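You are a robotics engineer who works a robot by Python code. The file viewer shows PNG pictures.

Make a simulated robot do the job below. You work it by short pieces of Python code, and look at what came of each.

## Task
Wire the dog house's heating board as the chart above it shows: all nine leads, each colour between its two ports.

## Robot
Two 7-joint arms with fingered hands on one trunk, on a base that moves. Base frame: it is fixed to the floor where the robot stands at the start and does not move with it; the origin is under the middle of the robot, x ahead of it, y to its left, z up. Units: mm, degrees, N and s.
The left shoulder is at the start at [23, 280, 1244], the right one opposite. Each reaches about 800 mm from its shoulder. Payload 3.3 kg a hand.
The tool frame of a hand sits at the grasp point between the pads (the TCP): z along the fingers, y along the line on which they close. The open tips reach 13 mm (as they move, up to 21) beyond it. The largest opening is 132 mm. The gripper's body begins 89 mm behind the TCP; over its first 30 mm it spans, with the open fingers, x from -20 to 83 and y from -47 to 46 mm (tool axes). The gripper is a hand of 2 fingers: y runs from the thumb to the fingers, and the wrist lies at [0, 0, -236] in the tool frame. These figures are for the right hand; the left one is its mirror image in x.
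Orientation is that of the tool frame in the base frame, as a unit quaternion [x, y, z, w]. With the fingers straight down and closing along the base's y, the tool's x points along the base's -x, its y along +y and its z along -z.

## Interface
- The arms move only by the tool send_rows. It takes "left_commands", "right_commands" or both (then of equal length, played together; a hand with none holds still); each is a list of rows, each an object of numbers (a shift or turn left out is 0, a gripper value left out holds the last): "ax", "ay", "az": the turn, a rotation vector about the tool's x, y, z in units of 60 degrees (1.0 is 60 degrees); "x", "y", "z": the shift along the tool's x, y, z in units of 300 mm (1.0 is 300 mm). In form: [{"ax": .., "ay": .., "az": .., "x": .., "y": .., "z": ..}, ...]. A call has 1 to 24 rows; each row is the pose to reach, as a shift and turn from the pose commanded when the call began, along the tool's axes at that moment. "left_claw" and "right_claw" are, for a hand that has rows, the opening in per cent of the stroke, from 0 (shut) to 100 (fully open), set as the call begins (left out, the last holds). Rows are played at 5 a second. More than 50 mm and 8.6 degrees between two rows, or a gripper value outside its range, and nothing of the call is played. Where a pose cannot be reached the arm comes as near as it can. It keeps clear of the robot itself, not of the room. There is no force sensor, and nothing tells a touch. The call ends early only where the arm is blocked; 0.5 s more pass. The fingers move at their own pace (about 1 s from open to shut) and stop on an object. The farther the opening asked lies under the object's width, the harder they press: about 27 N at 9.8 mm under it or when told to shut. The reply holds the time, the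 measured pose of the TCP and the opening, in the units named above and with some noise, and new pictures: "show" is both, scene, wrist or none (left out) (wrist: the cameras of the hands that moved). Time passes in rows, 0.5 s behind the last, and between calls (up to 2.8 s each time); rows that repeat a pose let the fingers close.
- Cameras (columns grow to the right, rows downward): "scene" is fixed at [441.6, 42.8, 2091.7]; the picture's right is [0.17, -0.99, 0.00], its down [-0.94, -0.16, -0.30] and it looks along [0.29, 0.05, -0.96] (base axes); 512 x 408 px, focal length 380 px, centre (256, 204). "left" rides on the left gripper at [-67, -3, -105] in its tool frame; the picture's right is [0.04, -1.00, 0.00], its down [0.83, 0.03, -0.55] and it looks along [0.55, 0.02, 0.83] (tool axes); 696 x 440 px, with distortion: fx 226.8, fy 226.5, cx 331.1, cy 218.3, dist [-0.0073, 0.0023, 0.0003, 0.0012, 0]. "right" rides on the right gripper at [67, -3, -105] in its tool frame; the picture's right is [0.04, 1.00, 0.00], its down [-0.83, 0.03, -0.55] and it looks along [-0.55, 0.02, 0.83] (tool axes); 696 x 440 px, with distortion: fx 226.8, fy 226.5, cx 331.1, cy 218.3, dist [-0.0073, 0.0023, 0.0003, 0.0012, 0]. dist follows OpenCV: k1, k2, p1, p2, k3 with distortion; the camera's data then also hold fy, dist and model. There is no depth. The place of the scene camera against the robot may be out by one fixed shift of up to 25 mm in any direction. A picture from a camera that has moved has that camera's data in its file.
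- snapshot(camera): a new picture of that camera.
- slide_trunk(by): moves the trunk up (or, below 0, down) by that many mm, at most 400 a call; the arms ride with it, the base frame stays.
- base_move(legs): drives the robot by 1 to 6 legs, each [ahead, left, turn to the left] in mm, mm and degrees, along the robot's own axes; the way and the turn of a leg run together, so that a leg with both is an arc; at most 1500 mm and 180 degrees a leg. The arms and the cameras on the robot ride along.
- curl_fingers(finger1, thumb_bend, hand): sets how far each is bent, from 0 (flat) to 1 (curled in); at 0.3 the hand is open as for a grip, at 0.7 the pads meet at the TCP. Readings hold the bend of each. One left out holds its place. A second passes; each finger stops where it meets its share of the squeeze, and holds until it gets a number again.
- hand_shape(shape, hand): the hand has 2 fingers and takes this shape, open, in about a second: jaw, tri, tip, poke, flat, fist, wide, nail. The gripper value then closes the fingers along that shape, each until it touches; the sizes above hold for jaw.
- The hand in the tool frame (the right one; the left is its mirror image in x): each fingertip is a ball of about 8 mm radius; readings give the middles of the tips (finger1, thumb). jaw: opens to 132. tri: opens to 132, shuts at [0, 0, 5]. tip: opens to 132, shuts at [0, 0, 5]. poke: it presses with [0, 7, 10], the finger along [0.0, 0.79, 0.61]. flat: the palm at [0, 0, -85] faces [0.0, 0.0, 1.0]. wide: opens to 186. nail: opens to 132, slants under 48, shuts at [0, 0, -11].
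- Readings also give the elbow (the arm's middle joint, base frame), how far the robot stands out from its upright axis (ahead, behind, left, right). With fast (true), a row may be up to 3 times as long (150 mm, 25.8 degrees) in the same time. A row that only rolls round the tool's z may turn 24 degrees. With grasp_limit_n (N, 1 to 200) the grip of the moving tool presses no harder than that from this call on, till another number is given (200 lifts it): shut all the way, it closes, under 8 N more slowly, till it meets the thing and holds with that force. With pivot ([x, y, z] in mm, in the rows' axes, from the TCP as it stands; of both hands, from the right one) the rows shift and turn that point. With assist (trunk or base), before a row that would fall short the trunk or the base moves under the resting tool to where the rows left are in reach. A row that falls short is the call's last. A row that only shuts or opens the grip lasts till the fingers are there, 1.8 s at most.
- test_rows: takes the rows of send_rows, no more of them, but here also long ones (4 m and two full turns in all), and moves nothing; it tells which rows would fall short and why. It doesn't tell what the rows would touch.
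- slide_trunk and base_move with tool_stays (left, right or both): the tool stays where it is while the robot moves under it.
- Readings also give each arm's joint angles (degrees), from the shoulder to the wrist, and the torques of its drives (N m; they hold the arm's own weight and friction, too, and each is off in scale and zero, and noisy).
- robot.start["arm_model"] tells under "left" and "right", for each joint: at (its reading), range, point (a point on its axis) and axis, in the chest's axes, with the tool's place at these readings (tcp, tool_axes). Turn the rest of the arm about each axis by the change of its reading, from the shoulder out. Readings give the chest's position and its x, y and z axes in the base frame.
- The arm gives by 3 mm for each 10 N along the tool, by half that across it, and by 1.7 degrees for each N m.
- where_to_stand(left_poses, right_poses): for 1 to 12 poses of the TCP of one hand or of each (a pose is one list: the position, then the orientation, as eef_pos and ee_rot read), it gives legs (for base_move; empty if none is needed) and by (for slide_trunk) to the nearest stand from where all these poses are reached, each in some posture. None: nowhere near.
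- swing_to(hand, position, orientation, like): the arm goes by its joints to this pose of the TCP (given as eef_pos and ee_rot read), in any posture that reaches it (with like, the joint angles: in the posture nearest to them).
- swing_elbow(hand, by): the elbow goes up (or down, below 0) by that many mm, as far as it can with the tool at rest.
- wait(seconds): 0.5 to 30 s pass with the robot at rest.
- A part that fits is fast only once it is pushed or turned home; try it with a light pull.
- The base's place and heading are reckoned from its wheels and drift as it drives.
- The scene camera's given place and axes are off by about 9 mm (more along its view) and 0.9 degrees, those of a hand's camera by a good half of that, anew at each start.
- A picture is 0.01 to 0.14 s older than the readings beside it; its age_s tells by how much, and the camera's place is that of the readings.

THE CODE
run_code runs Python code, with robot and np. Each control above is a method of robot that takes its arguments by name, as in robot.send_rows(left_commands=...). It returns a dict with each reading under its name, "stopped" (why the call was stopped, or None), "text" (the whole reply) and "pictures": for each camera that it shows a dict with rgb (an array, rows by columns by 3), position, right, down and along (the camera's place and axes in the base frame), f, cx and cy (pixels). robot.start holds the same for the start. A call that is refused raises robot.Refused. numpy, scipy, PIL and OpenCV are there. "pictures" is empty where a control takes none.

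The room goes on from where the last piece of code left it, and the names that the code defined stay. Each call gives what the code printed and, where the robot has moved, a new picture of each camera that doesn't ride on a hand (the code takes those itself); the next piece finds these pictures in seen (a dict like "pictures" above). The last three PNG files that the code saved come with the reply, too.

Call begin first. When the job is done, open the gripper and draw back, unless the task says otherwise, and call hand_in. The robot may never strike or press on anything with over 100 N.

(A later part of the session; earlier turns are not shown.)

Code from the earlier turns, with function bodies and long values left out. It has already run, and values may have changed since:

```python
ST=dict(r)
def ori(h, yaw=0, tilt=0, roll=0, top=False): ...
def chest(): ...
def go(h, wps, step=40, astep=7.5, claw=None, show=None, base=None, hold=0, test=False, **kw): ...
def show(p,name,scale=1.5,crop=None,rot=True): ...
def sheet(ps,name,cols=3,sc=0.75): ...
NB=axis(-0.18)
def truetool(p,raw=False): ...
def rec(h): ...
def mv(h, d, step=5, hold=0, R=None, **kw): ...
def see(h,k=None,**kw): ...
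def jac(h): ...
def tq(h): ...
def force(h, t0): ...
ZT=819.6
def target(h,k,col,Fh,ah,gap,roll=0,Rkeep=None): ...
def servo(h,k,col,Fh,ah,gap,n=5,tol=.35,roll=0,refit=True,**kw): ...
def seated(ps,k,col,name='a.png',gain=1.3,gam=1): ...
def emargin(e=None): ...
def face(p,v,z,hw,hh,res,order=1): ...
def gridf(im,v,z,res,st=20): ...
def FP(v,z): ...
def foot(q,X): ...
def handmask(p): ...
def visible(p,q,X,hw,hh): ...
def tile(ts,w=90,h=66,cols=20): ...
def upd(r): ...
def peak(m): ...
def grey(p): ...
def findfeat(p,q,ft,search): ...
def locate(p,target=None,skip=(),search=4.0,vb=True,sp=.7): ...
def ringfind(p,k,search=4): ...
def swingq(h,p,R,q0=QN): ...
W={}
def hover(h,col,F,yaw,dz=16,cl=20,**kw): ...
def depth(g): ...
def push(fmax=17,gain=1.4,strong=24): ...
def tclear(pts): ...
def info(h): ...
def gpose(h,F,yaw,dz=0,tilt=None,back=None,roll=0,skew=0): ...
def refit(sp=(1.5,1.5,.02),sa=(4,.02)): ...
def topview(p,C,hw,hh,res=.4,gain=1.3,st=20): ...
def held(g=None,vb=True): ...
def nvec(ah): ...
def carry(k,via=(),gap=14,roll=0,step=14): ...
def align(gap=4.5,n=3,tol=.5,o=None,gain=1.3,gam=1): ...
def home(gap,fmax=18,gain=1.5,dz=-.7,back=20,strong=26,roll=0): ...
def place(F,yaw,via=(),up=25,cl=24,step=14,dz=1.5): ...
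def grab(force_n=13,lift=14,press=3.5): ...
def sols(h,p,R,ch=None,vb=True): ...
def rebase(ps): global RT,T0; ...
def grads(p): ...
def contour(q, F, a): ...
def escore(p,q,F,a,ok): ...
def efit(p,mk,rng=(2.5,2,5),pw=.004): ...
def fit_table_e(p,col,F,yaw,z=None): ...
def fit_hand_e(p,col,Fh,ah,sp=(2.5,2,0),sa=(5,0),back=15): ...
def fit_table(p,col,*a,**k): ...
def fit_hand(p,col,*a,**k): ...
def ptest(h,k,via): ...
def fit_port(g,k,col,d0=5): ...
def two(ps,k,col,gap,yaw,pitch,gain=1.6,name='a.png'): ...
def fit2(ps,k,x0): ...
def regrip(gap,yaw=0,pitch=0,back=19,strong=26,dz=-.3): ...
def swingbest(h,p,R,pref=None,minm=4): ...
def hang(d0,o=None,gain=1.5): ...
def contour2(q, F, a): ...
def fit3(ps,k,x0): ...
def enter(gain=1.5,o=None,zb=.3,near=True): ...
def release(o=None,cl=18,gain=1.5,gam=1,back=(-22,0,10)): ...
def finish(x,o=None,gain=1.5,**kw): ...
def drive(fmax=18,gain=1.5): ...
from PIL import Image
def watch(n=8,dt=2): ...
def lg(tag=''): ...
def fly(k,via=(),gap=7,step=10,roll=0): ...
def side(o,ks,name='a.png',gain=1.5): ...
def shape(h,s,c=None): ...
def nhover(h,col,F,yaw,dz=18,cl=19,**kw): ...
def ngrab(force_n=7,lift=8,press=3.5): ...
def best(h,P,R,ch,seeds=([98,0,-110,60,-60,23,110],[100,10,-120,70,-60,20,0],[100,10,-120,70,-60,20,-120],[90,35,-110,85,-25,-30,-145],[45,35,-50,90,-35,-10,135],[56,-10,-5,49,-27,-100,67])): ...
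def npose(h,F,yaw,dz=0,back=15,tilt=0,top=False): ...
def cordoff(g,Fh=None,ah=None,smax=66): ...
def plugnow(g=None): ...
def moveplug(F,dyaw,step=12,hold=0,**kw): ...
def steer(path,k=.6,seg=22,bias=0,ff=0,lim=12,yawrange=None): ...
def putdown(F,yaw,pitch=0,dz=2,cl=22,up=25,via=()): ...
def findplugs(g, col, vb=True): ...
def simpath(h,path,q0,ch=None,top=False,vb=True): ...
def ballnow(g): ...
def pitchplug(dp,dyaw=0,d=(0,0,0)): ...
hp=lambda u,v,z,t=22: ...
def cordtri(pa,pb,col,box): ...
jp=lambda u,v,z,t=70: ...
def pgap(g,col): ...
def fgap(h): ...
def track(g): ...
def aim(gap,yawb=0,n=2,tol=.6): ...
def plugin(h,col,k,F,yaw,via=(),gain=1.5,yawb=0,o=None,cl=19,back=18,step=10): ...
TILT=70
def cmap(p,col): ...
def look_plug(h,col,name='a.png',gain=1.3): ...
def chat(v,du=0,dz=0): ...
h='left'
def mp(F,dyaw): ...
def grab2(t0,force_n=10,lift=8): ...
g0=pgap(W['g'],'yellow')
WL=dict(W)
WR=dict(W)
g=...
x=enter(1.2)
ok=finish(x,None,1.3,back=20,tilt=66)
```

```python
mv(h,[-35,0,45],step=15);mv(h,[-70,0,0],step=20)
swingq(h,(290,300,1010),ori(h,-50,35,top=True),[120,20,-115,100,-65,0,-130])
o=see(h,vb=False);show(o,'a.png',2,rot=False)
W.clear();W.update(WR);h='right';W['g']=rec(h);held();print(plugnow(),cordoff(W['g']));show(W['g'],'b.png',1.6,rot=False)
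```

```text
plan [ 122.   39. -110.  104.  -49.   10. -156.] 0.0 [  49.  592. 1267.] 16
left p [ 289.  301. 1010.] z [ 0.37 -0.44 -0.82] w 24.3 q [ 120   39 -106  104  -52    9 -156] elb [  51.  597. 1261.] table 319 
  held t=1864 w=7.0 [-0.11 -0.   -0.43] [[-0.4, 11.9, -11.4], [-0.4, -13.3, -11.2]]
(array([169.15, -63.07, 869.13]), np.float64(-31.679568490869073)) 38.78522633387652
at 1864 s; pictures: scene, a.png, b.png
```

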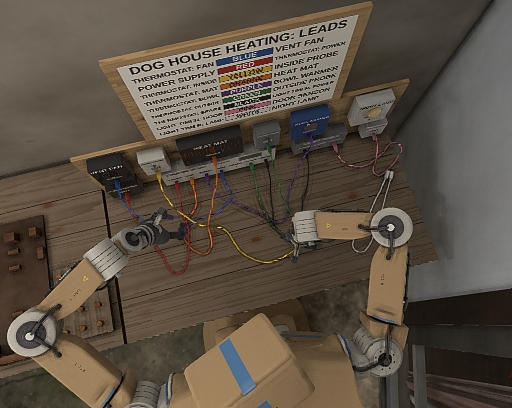

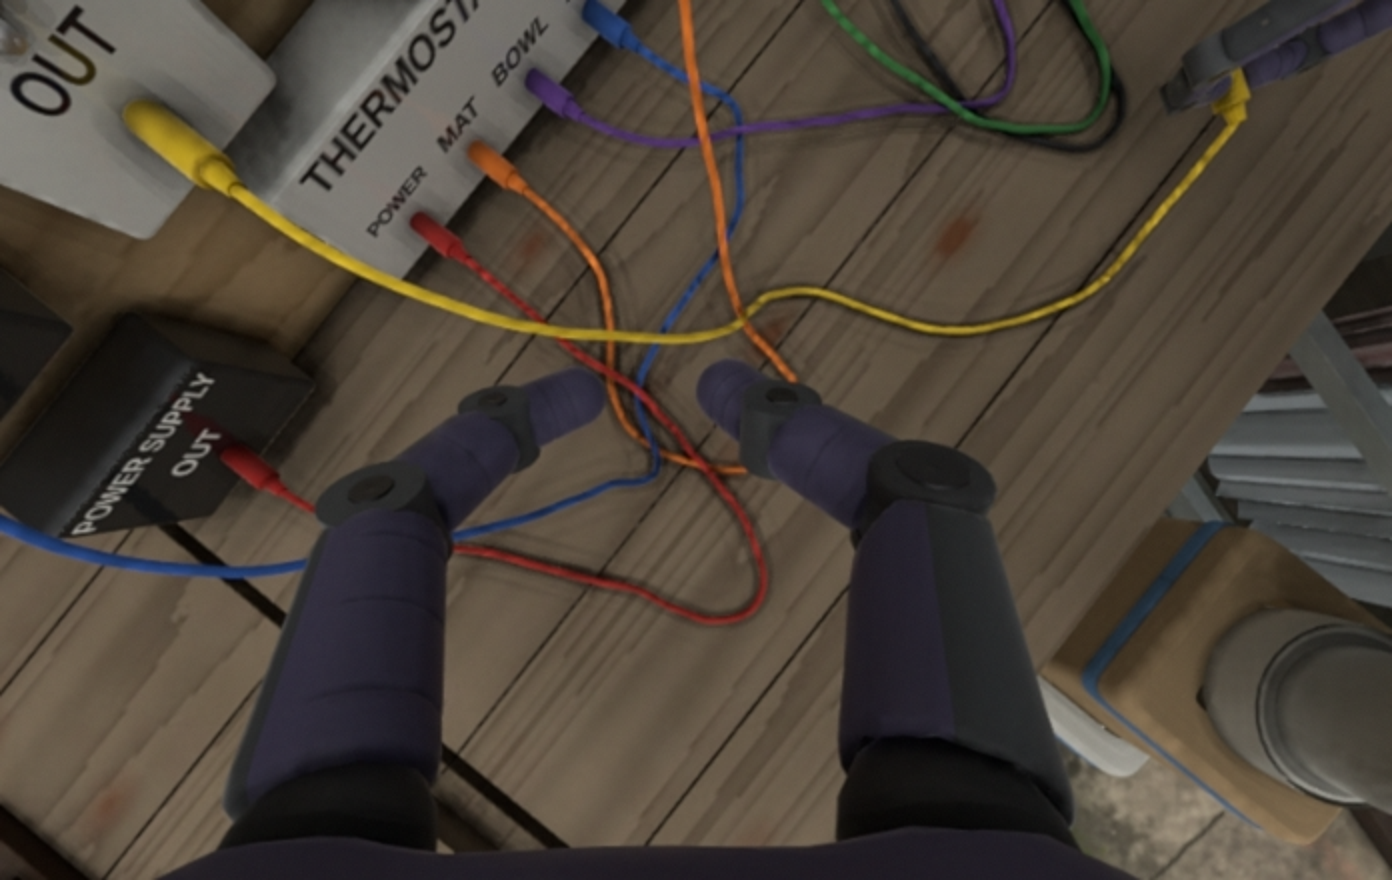

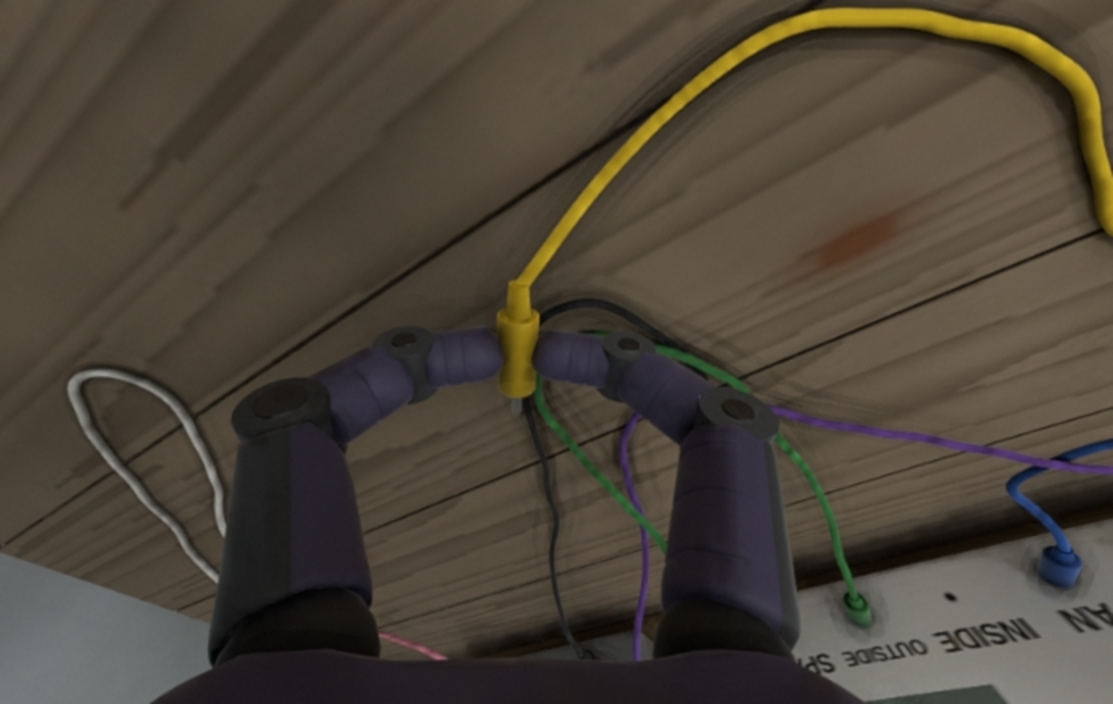

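```python
r=upd(robot.base_move(legs=[[0,35,0]]));print(r['stopped'],chest()[0])
ps=[rec('left'),rec('right')]
for p_ in ps:locate(p_,search=9,sp=5)
if max(p_['n'] for p_ in ps)>8:rebase(ps)
print(chest()[0]);W['g']=rec(h);held();print(plugnow(),cordoff(W['g']))
steer([(190,20,38),(225,70,28)],ff=4,lim=10,seg=20)
show(W['g'],'a.png',1.6,rot=False)
```

```text
None [-195.82  197.41 1152.2 ]
left loc [ 0.25 -1.2   0.25] [ 0.04  0.02 -0.05] n 7 rms 0.04 []
no fix
[-195.82  197.41 1152.2 ]
  held t=1866 w=7.0 [-0.49 -0.56 -2.36] [[-0.4, 11.9, -11.4], [-0.4, -13.3, -11.2]]
(array([170.13, -26.5 , 869.29]), np.float64(-31.677293051367627)) 28.481065266007985
[176. -11. 868.] yaw -43 cord 8 w 7.4 [-0.3 -0.5 -1.6]
[183.   3. 865.] yaw -43 cord 1 w 7.4 [0.3 0.1 0.6]
[189.  21. 863.] yaw -41 cord -3 w 7.5 [-0.1 -0.3 -1.1]
[200.  34. 863.] yaw -35 cord -2 w 7.5 [-0.2  0.1  0.1]
[207.  44. 859.] yaw -30 cord -1 w 7.2 [-0.3  0.  -0.5]
[218.  56. 857.] yaw -26 cord -3 w 7.2 [-0.2  0.1 -0.2]
[223.  70. 855.] yaw -20 cord -1 w 7.2 [-0.1 -0.1  0.2]
right p [210.  77. 846.] z [ 0.01  0.   -1.  ] w 7.2 q [ 111    3 -120   85  -62   20  100] elb [  92.  -84. 1228.] table 217 wall 467
at 1872 s; pictures: scene, a.png
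```

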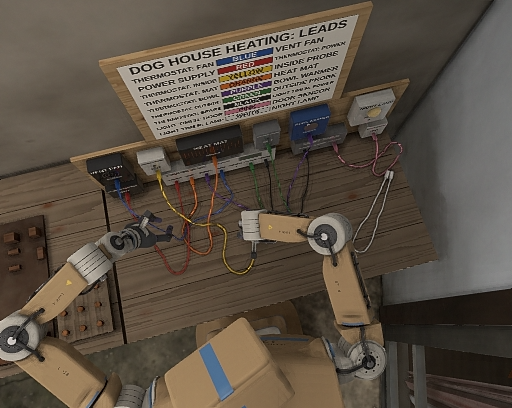

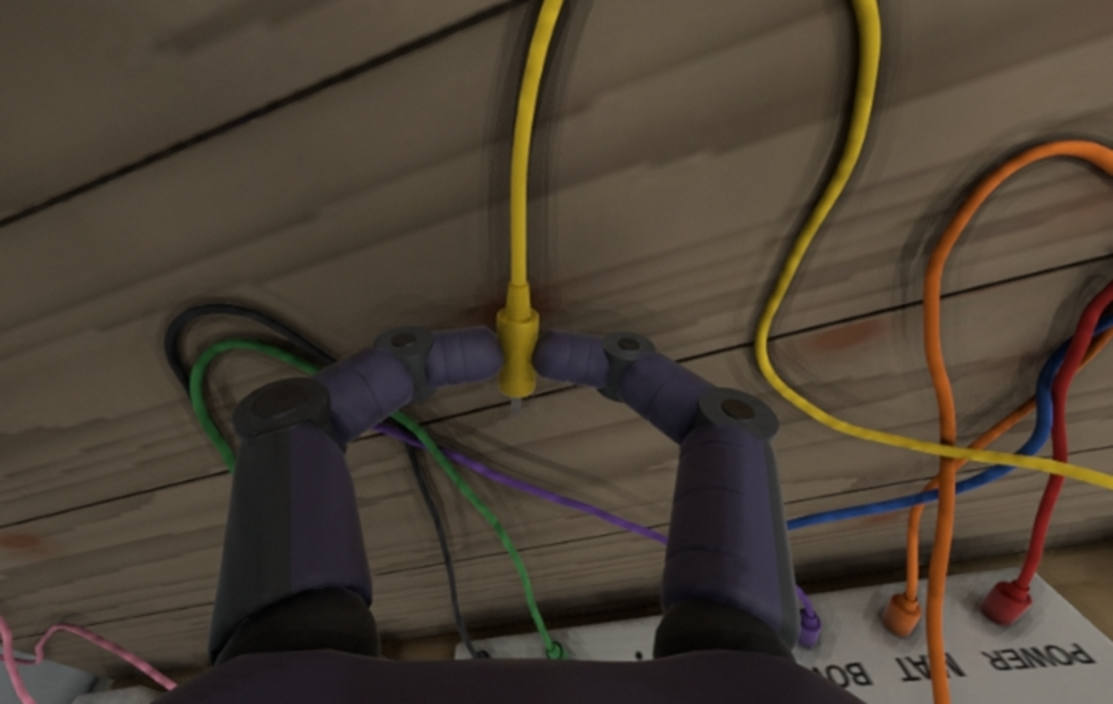

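```python
steer([(262,100,18),(282,120,14)],ff=5,lim=10,seg=20)
pitchplug(12)
putdown((300,98),0,pitch=12,dz=4,up=30,cl=20)
for i in range(3):
    g=see(h,vb=False);r_=findplugs(g,'yellow');upd(robot.wait(seconds=4))
show(g,'a.png',1.6,rot=False)
```

```text
[237.  80. 850.] yaw -14 cord -1 w 7.2 [0.  0.  0.7]
[249.  90. 849.] yaw -9 cord -1 w 7.2 [ 0.1  0.  -0.4]
[261.  99. 844.] yaw -3 cord -1 w 7.2 [-0.   0.1 -0.1]
[272. 111. 840.] yaw 2 cord -1 w 7.2 [ 0.   0.  -0.1]
[282. 120. 841.] yaw 8 cord -2 w 7.2 [-0.1 -0.1 -0.1]
right p [268. 119. 832.] z [ 0.01  0.01 -1.  ] w 7.2 q [ 106  -13 -131   55  -58   35   64] elb [  90.   -5. 1192.] table 202 wall 544
[-0.18 -0.1  -0.17]
right p [267. 119. 831.] z [ 0.21  0.03 -0.98] w 7.2 q [ 106   -3 -119   76  -59    8   71] elb [  98.  -54. 1204.] table 195 wall 498
right p [288. 100. 824.] z [ 0.2   0.   -0.98] w 7.2 q [ 105   -3 -122   70  -59   12   75] elb [  97.  -50. 1193.] table 188 wall 502
  held t=1879 w=7.2 [0.16 0.04 0.13] [[-0.4, 11.9, -11.4], [0.0, -13.2, -11.8]]
yellow [299.4   9.8 826.1] -16.4 res 0.46 60
yellow [354.1 302.4 826.1] 62.3 res 0.42 28
yellow [498.2 587.4 826.1] 60.4 res 0.17 223
yellow [ 443.4 -249.1  826.1] -34.9 res 0.36 125
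yellow [299.3   9.8 826.1] -16.3 res 0.46 62
yellow [497.9 587.6 826.1] 60.3 res 0.16 214
yellow [ 443.6 -249.5  826.1] -34.9 res 0.37 130
yellow [299.2   9.9 826.1] -15.9 res 0.46 62
yellow [493.6 580.1 826.1] 60.3 res 0.17 237
yellow [ 440.3 -247.2  826.1] -35.1 res 0.36 127
at 1894 s; pictures: scene, a.png
```

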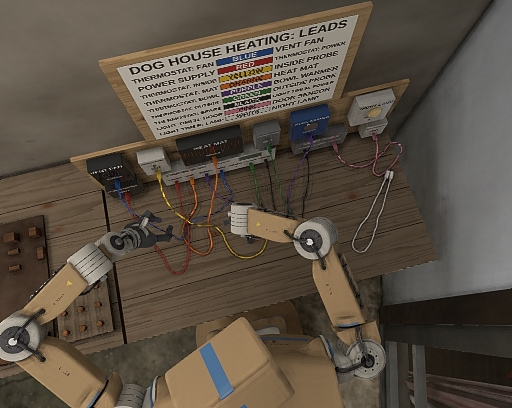

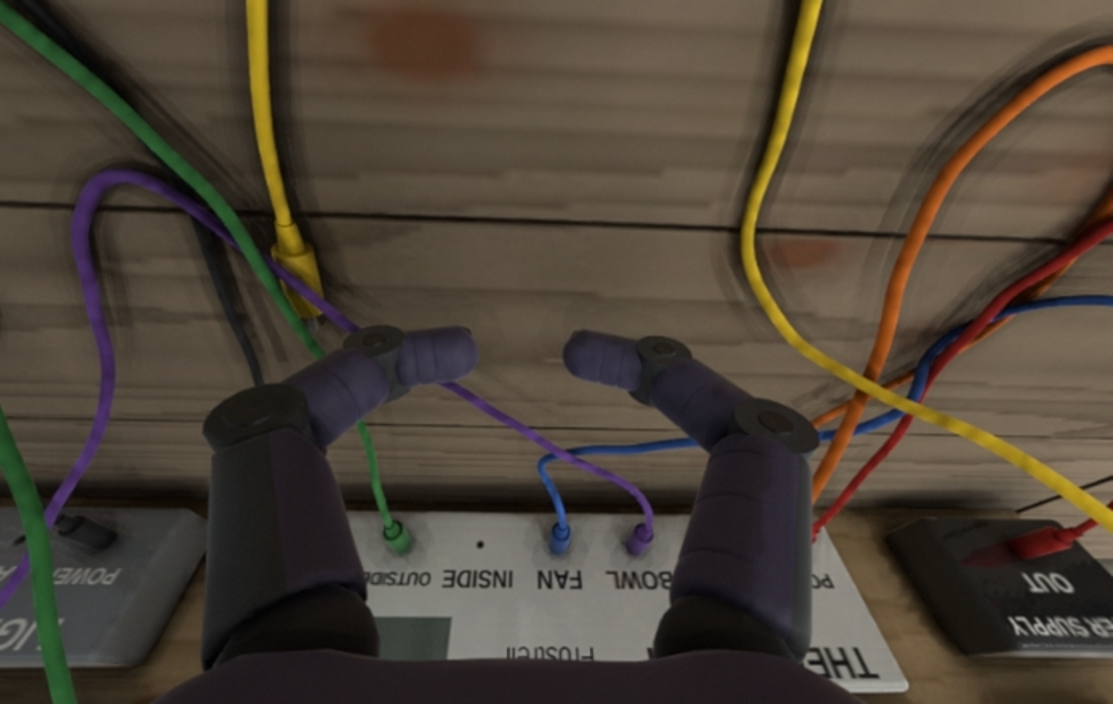

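```python
for nm,ps_ in [('sweep0',gpose('right',(270,22,0),-5,5,tilt=62)),('sweep0b',gpose('right',(270,22,0),-5,5,tilt=70)),('grip',gpose('right',(300,95,0),0,0)),('tin',target('right','tin','yellow',np.array([5,0,21]),np.array([.34,0,.94]),0))]:
    print(nm);sols('right',*ps_)
Image.fromarray(topview(g,(270,40),110,110,res=.25,st=20)).save('a.png')
```

```text
sweep0
   [  65.   29.  -98.  121.  -32.  -95. -139.] elb [  45. -210. 1018.] margin 20 table 79 wall 322
   [ -1. -10. -36. 119.  59. -42.  52.] elb [-181.  -15.  859.] margin 13 table 56 wall 429
sweep0b
   [  74.   22. -114.  117.  -36. -101. -120.] elb [  71. -179. 1042.] margin 14 table 48 wall 362
   [ -4.  -3. -40. 116.  52. -31.  66.] elb [-197.  -51.  853.] margin 20 table 37 wall 387
   [  67.   23. -103.  116.  -53. -103. -114.] elb [  58. -182. 1017.] margin 12 table 48 wall 355
grip
   [  76.   11. -116.  105.  -35.  -93. -121.] elb [  88. -122. 1051.] margin 22 table 43 wall 426
   [  6.  -6. -48. 103.  54. -32.  72.] elb [-149.  -36.  857.] margin 17 table 22 wall 421
   [  72.    9. -106.  102.  -61.  -94. -103.] elb [  82. -113. 1032.] margin 21 table 43 wall 434
tin
   [  87.    8. -120.   74.  -14.  -58. -138.] elb [ 101. -110. 1100.] margin 27 table 80 wall 444
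   [ 44.   5. -57.  72.  31. -46. 120.] elb [ 17. -89. 934.] margin 28 table 54 wall 432
   [ 37.  -4. -42.  72.  32. -40. 102.] elb [ -5. -53. 916.] margin 19 table 41 wall 460
   [  95.   -1. -136.   73.  -26.  -53. -111.] elb [ 105.  -68. 1138.] margin 11 table 80 wall 487
   [ 51.   9. -70.  73.  28. -51. 136.] elb [  36. -113.  956.] margin 32 table 58 wall 416
at 1894 s; pictures: a.png
```

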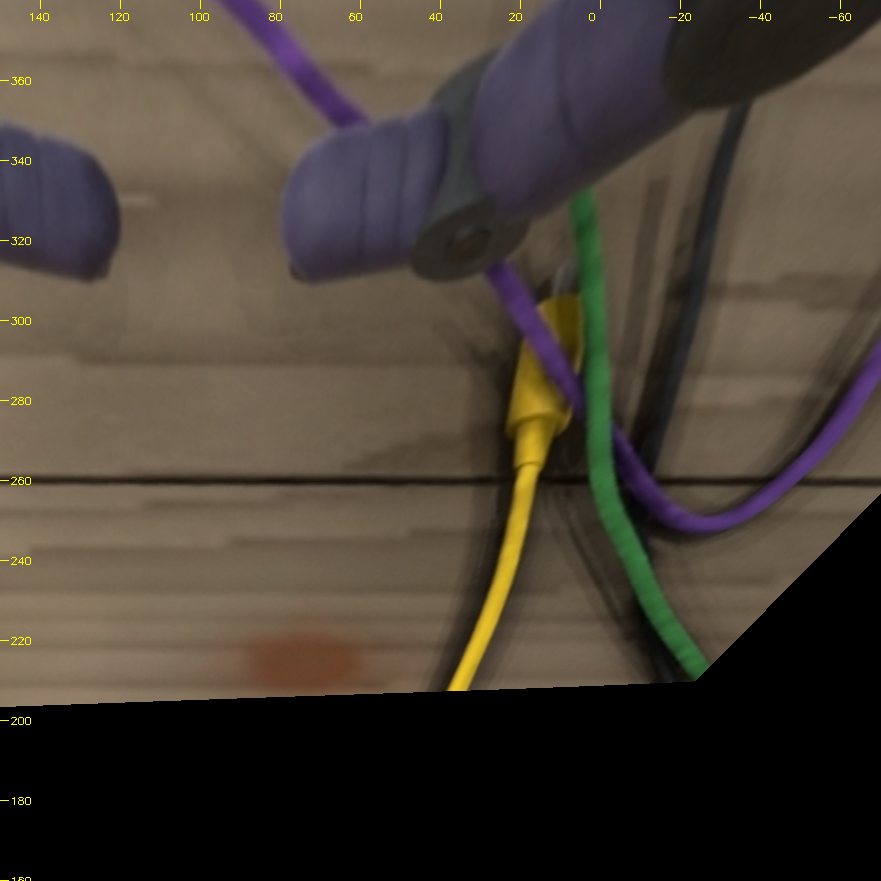

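```python
mv(h,[-40,-10,80],step=25);shape(h,'jaw',19)
def bpose(u,v,hb,yaw,tilt):
    R=ori(W['h'],yaw,tilt,0,top=True);return np.array([u,v,ZT+hb])-4.8*R[:,2],R
swingq(h,*bpose(245,36,100,-10,58),[85,25,-115,125,-45,-80,-110])
print(go(h,[bpose(234,35,9,-10,60),bpose(280,95,9,0,70)],test=True)['text'].split('\n')[0])
go(h,bpose(234,35,34,-10,60),step=15,hold=1);info(h)
g=see(h,vb=False);show(g,'a.png',2,rot=False)
```

```text
plan [  28.    3.  -32.  126.  -65. -112. -172.] 0.8 [-42. -92. 896.] 0
Traceback (most recent call last):
  File "code273", line 4, in <module>
    swingq(h,*bpose(245,36,100,-10,58),[85,25,-115,125,-45,-80,-110])
    ~~~~~~^^^^^^^^^^^^^^^^^^^^^^^^^^^^^^^^^^^^^^^^^^^^^^^^^^^^^^^^^^^
  File "code47", line 18, in swingq
    return swing(h,np.array(p,float),R,q)
  File "code13", line 4, in swing
    r=upd(robot.swing_to(hand=h,position=[float(x) for x in T2B(p)],orientation=[float(x) for x in Rot.from_matrix(RT@R).as_quat()],**kw));info(h);return r
          ~~~~~~~~~~~~~~^^^^^^^^^^^^^^^^^^^^^^^^^^^^^^^^^^^^^^^^^^^^^^^^^^^^^^^^^^^^^^^^^^^^^^^^^^^^^^^^^^^^^^^^^^^^^^^^^^^^^^^^^^^^^^^^^
Refused: it found no way there; nothing moved
at 1899 s; pictures: scene
```

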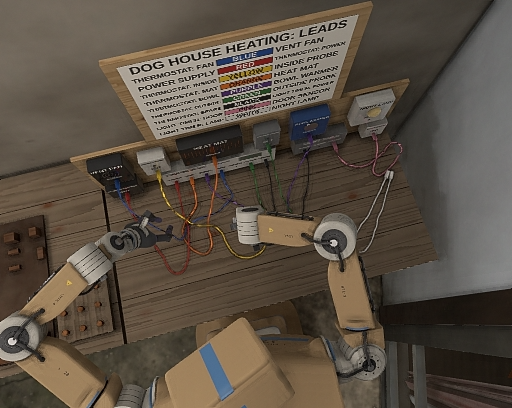

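```python
for tl in (35,45,52):
    print(tl);sols(h,*bpose(234,35,9,-10,tl));print(' high');sols(h,*bpose(240,40,90,-10,tl))
```

```text
35
   [ 107.    3. -124.  113.  -69.  -30.  -62.] elb [  98.  -86. 1210.] margin 15 table 158 wall 466
   [  27.   11.  -41.  117.   -9. -105.  148.] elb [ -50. -125.  895.] margin 10 table 22 wall 370
   [  35.   17.  -58.  116.   20. -106.  136.] elb [ -22. -154.  918.] margin 9 table 43 wall 351
 high
   [ 123.    4. -121.  117.  -68.  -16.  -62.] elb [  72.  -89. 1284.] margin 16 table 239 wall 454
45
   [ 107.   -8. -132.  116.  -75.  -39.  -43.] elb [  95.  -34. 1204.] margin 9 table 131 wall 518
   [  40.   24.  -67.  120.    0. -100.  165.] elb [ -15. -185.  936.] margin 7 table 61 wall 323
   [  24.    7.  -32.  117.  -60. -103. -172.] elb [ -61. -111.  887.] margin 0 table 19 wall 380
   [  50.   26.  -85.  119.   27. -101.  154.] elb [  14. -193.  967.] margin 14 table 92 wall 327
 high
   [ 124.   -5. -127.  122.  -71.  -26.  -46.] elb [  69.  -42. 1284.] margin 13 table 212 wall 499
   [  35.   10.  -44.  125.  -14. -113.  154.] elb [ -17. -123.  915.] margin 2 table 40 wall 385
   [  49.   20.  -67.  125.   19. -114.  146.] elb [  24. -167.  965.] margin 1 table 90 wall 357
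52
   [  40.   24.  -65.  119.  -35. -100. -163.] elb [ -12. -183.  937.] margin 9 table 62 wall 327
   [ 106.  -18. -140.  116.  -80.  -42.  -27.] elb [  84.   15. 1191.] margin 4 table 109 wall 562
   [  64.   26. -106.  120.   27. -100.  172.] elb [  46. -194. 1012.] margin 0 table 94 wall 338
   [  3. -23. -36. 116.  78. -41.  32.] elb [-159.   43.  888.] margin 0 table 80 wall 496
 high
   [ 123.  -15. -132.  124.  -76.  -32.  -32.] elb [  62.    1. 1274.] margin 8 table 190 wall 540
   [  40.   18.  -55.  127.  -16. -110.  167.] elb [  -4. -158.  933.] margin 5 table 58 wall 355
   [  59.   25.  -83.  127.   20. -110.  159.] elb [  41. -188.  999.] margin 5 table 124 wall 343
at 1899 s; pictures: none, as the robot has not moved
```

```python
swingq(h,*bpose(240,40,90,-10,35),[123,4,-121,117,-68,-16,-62])
print(go(h,[bpose(234,35,9,-10,35),bpose(245,90,9,-5,35),bpose(282,95,9,0,45),bpose(282,95,9,0,70)],test=True)['text'].split('\n')[0])
go(h,bpose(234,35,36,-10,35),step=15,hold=1);info(h)
g=see(h,vb=False);show(g,'a.png',2,rot=False)
```

```text
plan [ 124.    3. -123.  117.  -66.  -16.  -62.] 0.0 [  70.  -86. 1288.] 18
right p [236.  41. 913.] z [ 0.56 -0.1  -0.82] w 24.8 q [ 124    4 -121  118  -68  -15  -61] elb [  70.  -91. 1287.] table 241 wall 450
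right hand would fall short: row 11 (row 11: the arm would meet the robot's body; short by 0.0 mm and 7.0 degrees; another posture of the arm reaches the last pose; with assist the robot looks for a place from which the rows are in reach)
right p [233.  36. 861.] z [ 0.57 -0.1  -0.82] w 24.8 q [ 116    3 -125  117  -67  -24  -60] elb [  87.  -83. 1248.] table 189 wall 465
at 1903 s; pictures: scene, a.png
```

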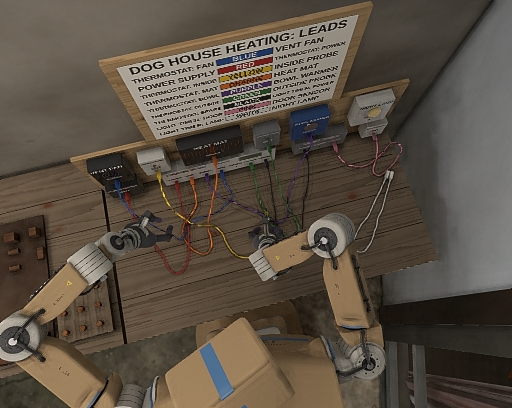

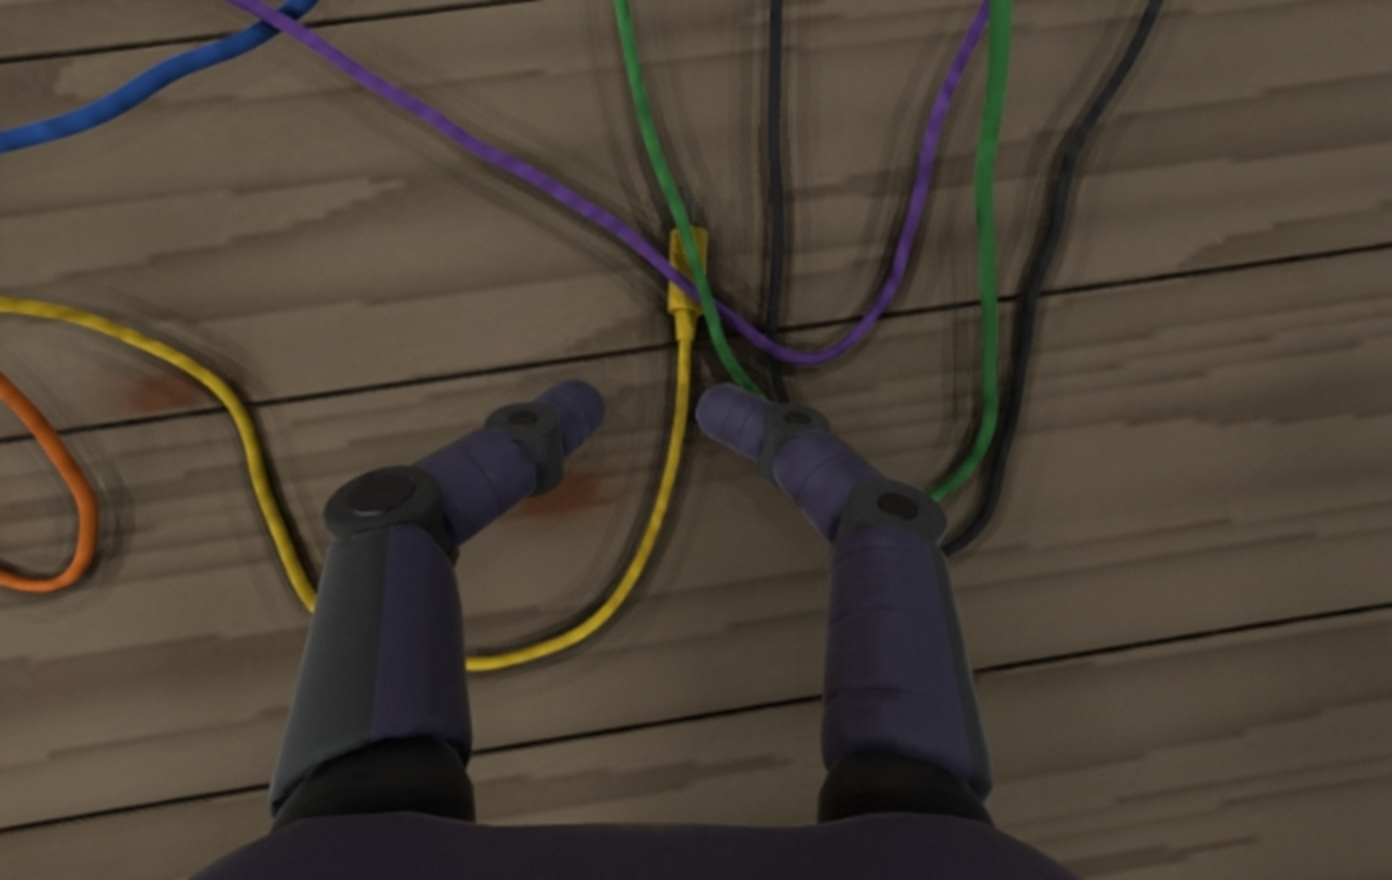

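```python
r=upd(robot.base_move(legs=[[-55,0,0]]));print(r['stopped'],chest()[0])
go('left',((300,335,1020),ori('left',-15,50,top=True)),step=20);info('left')
ps=[rec('left')];locate(ps[0],search=9,sp=5)
if ps[0]['n']>8:rebase(ps)
go(h,bpose(234,35,36,-10,35),step=15,hold=1);info(h)
P,R=target('right','tin','yellow',np.array([5,0,21]),np.array([.34,0,.94]),0)
print(go(h,[bpose(234,35,9,-10,35),bpose(245,90,9,-5,35),bpose(282,95,9,0,45),bpose(282,95,9,0,70),bpose(300,90,70,0,70),(P-NB*22,R),(P+NB*12,R)],test=True)['text'].split('\n')[0])
g=see(h,vb=False);Image.fromarray(topview(g,(250,30),70,70,res=.2,st=10)).save('a.png')
```

```text
None [-252.9   199.42 1145.4 ]
left p [ 299.  338. 1022.] z [ 0.74 -0.2  -0.64] w 24.3 q [ 118   30 -105  108  -59  -25 -117] elb [  16.  592. 1256.] table 307 
left loc [ 1.8  -1.36 -0.29] [-0.02 -0.   -0.01] n 7 rms 0.04 []
right p [234.  35. 860.] z [ 0.56 -0.1  -0.82] w 24.8 q [ 114    5 -127  103  -60  -21  -76] elb [  29.  -93. 1236.] table 187 wall 433
every row is in reach
at 1908 s; pictures: scene, a.png
```

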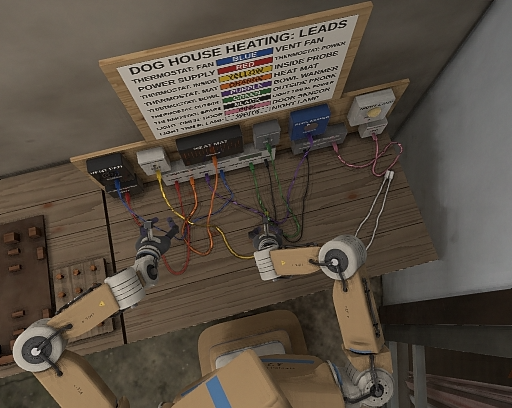

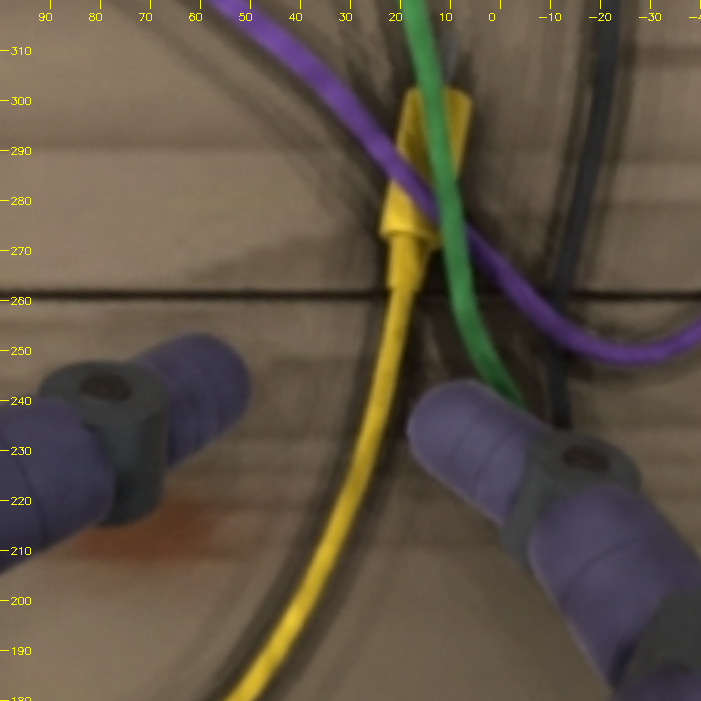

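```python
go(h,bpose(233,36,14,-10,35),step=6,hold=1);t0=tq(h)
for i in range(7):
    mv(h,[0,0,-1.2]);f=force(h,t0)
    if f[2]<-2.5:break
g=see(h,vb=False);tp,tR=truetool(g);print(i,f,(tp+4.8*tR[:,2])-[0,0,ZT]);mv(h,[0,0,1.2])
ims=[g]
for d in ([0,18,0],[2,18,0],[4,18,0]):
    mv(h,d,step=4,hold=1);g=see(h,vb=False);tp,tR=truetool(g);print(force(h,t0),(tp+4.8*tR[:,2])-[0,0,ZT]);ims.append(g)
sheet(ims,'a.png',2,1.25)
```

```text
3 [ 1.19 -0.4  -4.35] [233.78  38.47  11.87]
[ 0.46  0.12 -1.05] [232.82  53.33  11.54]
[ 0.48 -0.17 -0.92] [233.47  72.6   10.94]
[ 0.15  0.21 -0.97] [239.04  92.07  11.  ]
at 1916 s; pictures: scene, a.png
```

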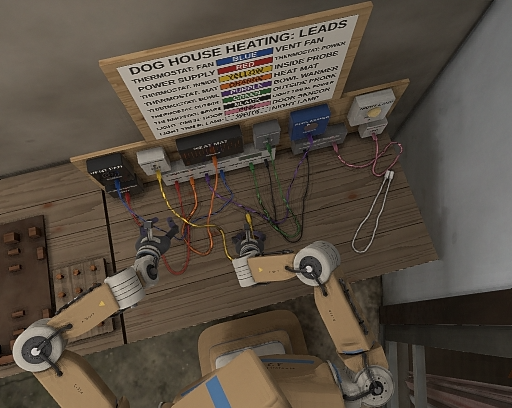

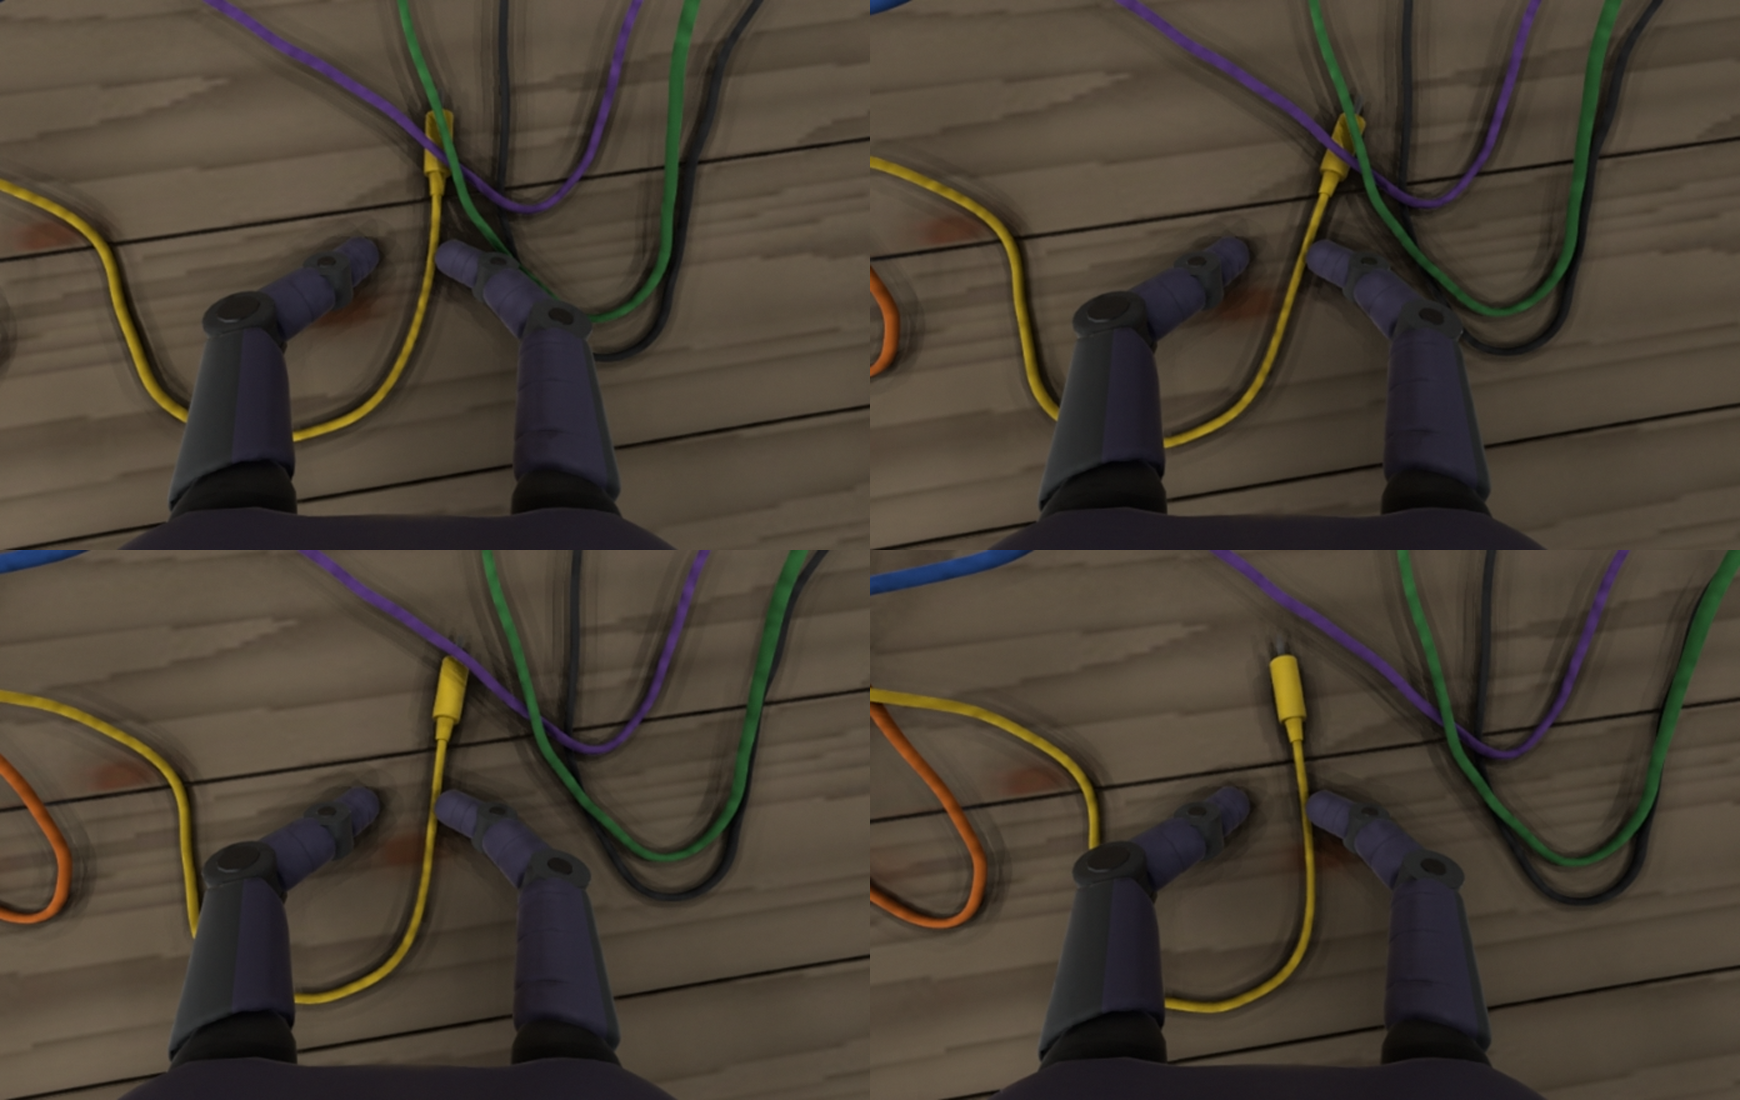

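```python
ims=[]
for (u,v,hb,yw,tl) in [(250,103,11.2,-5,42),(262,106,11.5,-2,50),(273,104,11.5,0,57),(284,102,11,0,64)]:
    go(h,bpose(u,v,hb,yw,tl),step=4,astep=3,hold=1);g=see(h,vb=False);tp,tR=truetool(g);print(force(h,t0),(tp+4.8*tR[:,2])-[0,0,ZT]);ims.append(g)
    r_=findplugs(g,'yellow',vb=False);print([(F.round(0),round(y)) for F,y in r_ if abs(F[1]-90)<50])
sheet(ims,'a.png',2,1.25);info(h)
```

```text
[ 0.92 -0.14 -0.47] [248.47 102.57  11.38]
[(array([316.,  86., 826.]), -2)]
[-0.42 -0.01  0.84] [264.59 106.53  13.49]
[]
[-0.04  0.21  0.19] [272.78 104.66  10.79]
[]
[-3.57 -0.04  2.44] [283.56 101.19   9.72]
[]
right p [279. 102. 831.] z [ 0.9  -0.   -0.43] w 25.1 q [  93   -5 -129   91  -59  -64  -82] elb [  43.  -45. 1129.] table 68 wall 486
at 1921 s; pictures: scene, a.png
```

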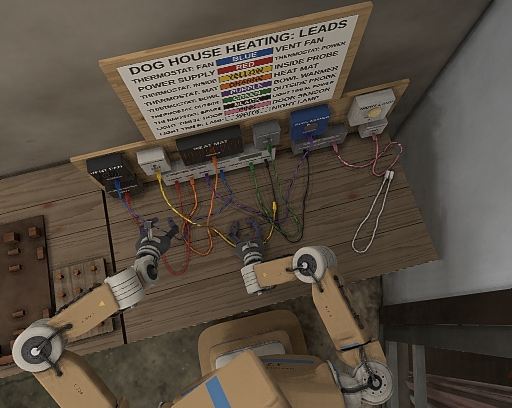

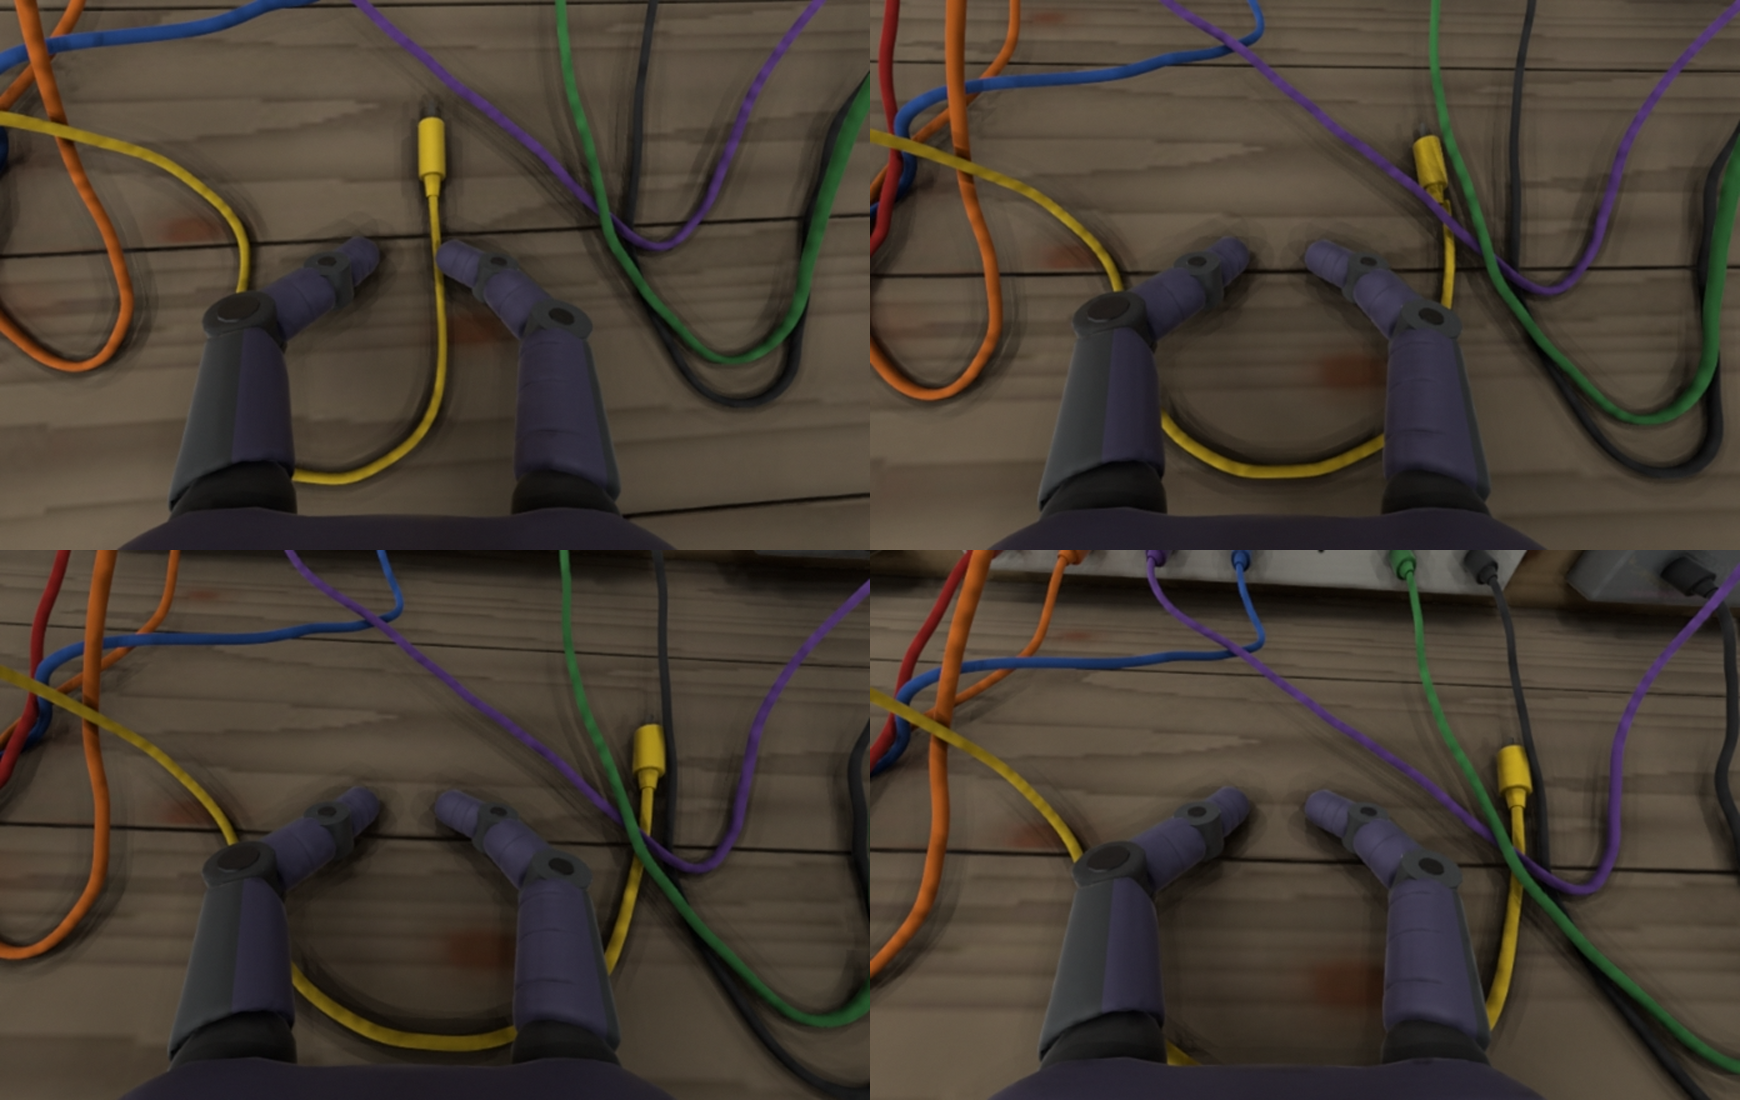

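```python
go(h,bpose(270,95,45,0,60),step=10)
go(h,bpose(225,60,45,-15,55),step=15,claw=30,hold=2);info(h)
g=see(h,vb=False);Image.fromarray(topview(g,(235,60),130,110,res=.25,st=20)).save('a.png')
for tl in (56,62):print(tl,go(h,[bpose(205,45,9,-15,tl),bpose(215,110,9,0,tl),bpose(280,100,9,0,70)],test=True)['text'].split('\n')[0])
```

```text
right p [219.  63. 868.] z [ 0.79 -0.21 -0.57] w 38.9 q [ 108  -15 -129  104  -85  -36  -39] elb [  29.    6. 1198.] table 139 wall 532
56 right hand would fall short: row 2 (row 2: the arm would meet the robot's body; short by 24.0 mm and 1.0 degrees; another posture of the arm reaches the last pose; with assist the robot looks for a place from which the rows are in reach)
62 right hand would fall short: row 1, 2, 3, 4, 5 (row 1: the arm would meet the robot's body; short by 16.0 mm and 3.0 degrees; another posture of the arm reaches the last pose; with assist the robot looks for a place from which the rows are in reach)
at 1924 s; pictures: scene, a.png
```

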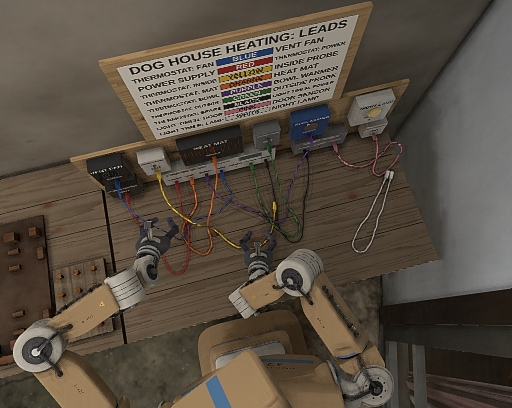

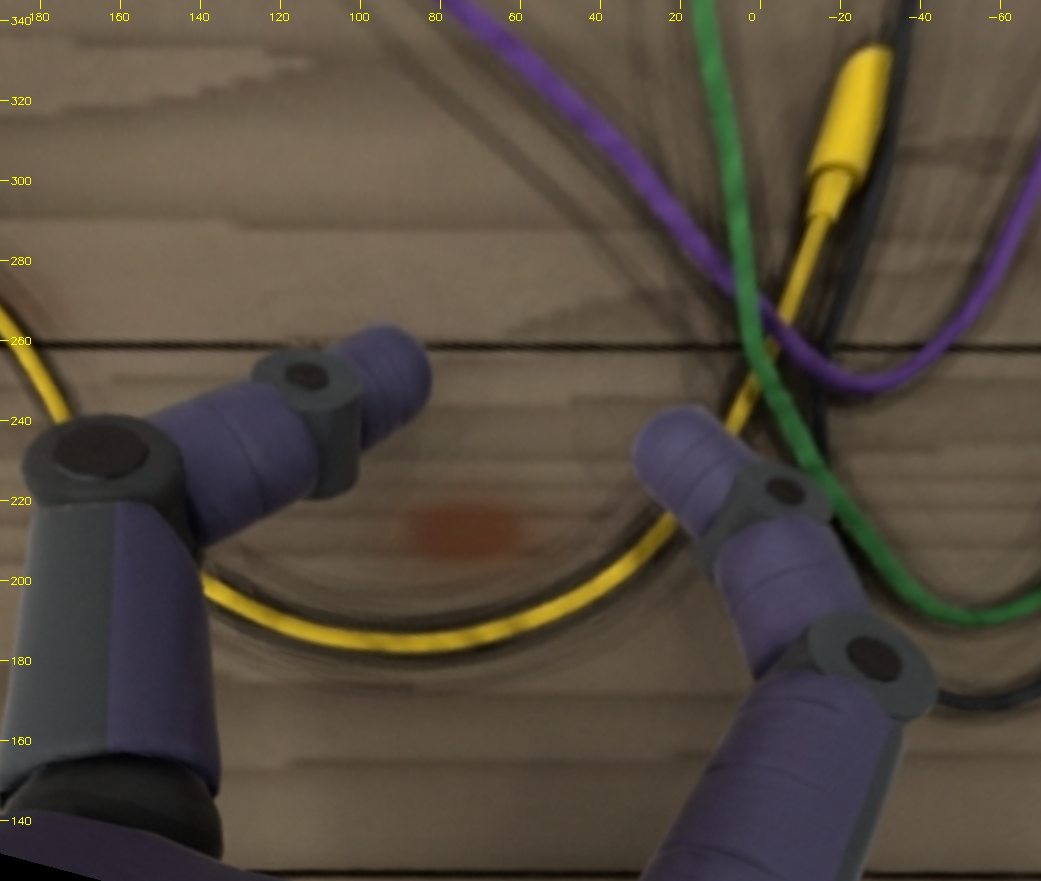

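```python
def ballpos(g=None):
    tp,tR=truetool(g or rec(W['h']));return tp+4.8*tR[:,2]-[0,0,ZT]
def feel(t0,lim=2.0,n=8,up=.6):
    h=W['h']
    for i in range(n):
        f=force(h,t0)
        if f[2]<-lim:break
        mv(h,[0,0,-1.0])
    if up:mv(h,[0,0,up])
    return f
go(h,bpose(222,45,45,-15,35),step=15,astep=5,claw=26,hold=2);info(h)
print(ST['right_fingertips'])
go(h,bpose(219,27,30,-15,35),step=8,hold=1)
g=see(h,vb=False);print(g['tips']);Image.fromarray(topview(g,(235,30),80,70,res=.2,st=10)).save('a.png')
```

```text
right p [219.  45. 869.] z [ 0.55 -0.15 -0.82] w 33.5 q [ 114    1 -123  103  -68  -18  -66] elb [  32.  -73. 1236.] table 196 wall 454
[[-0.3, 25.6, 4.8], [0.3, -25.8, 5.0]]
[[213.06   2.3  849.73]
 [227.11  51.75 849.95]]
at 1927 s; pictures: scene, a.png
```

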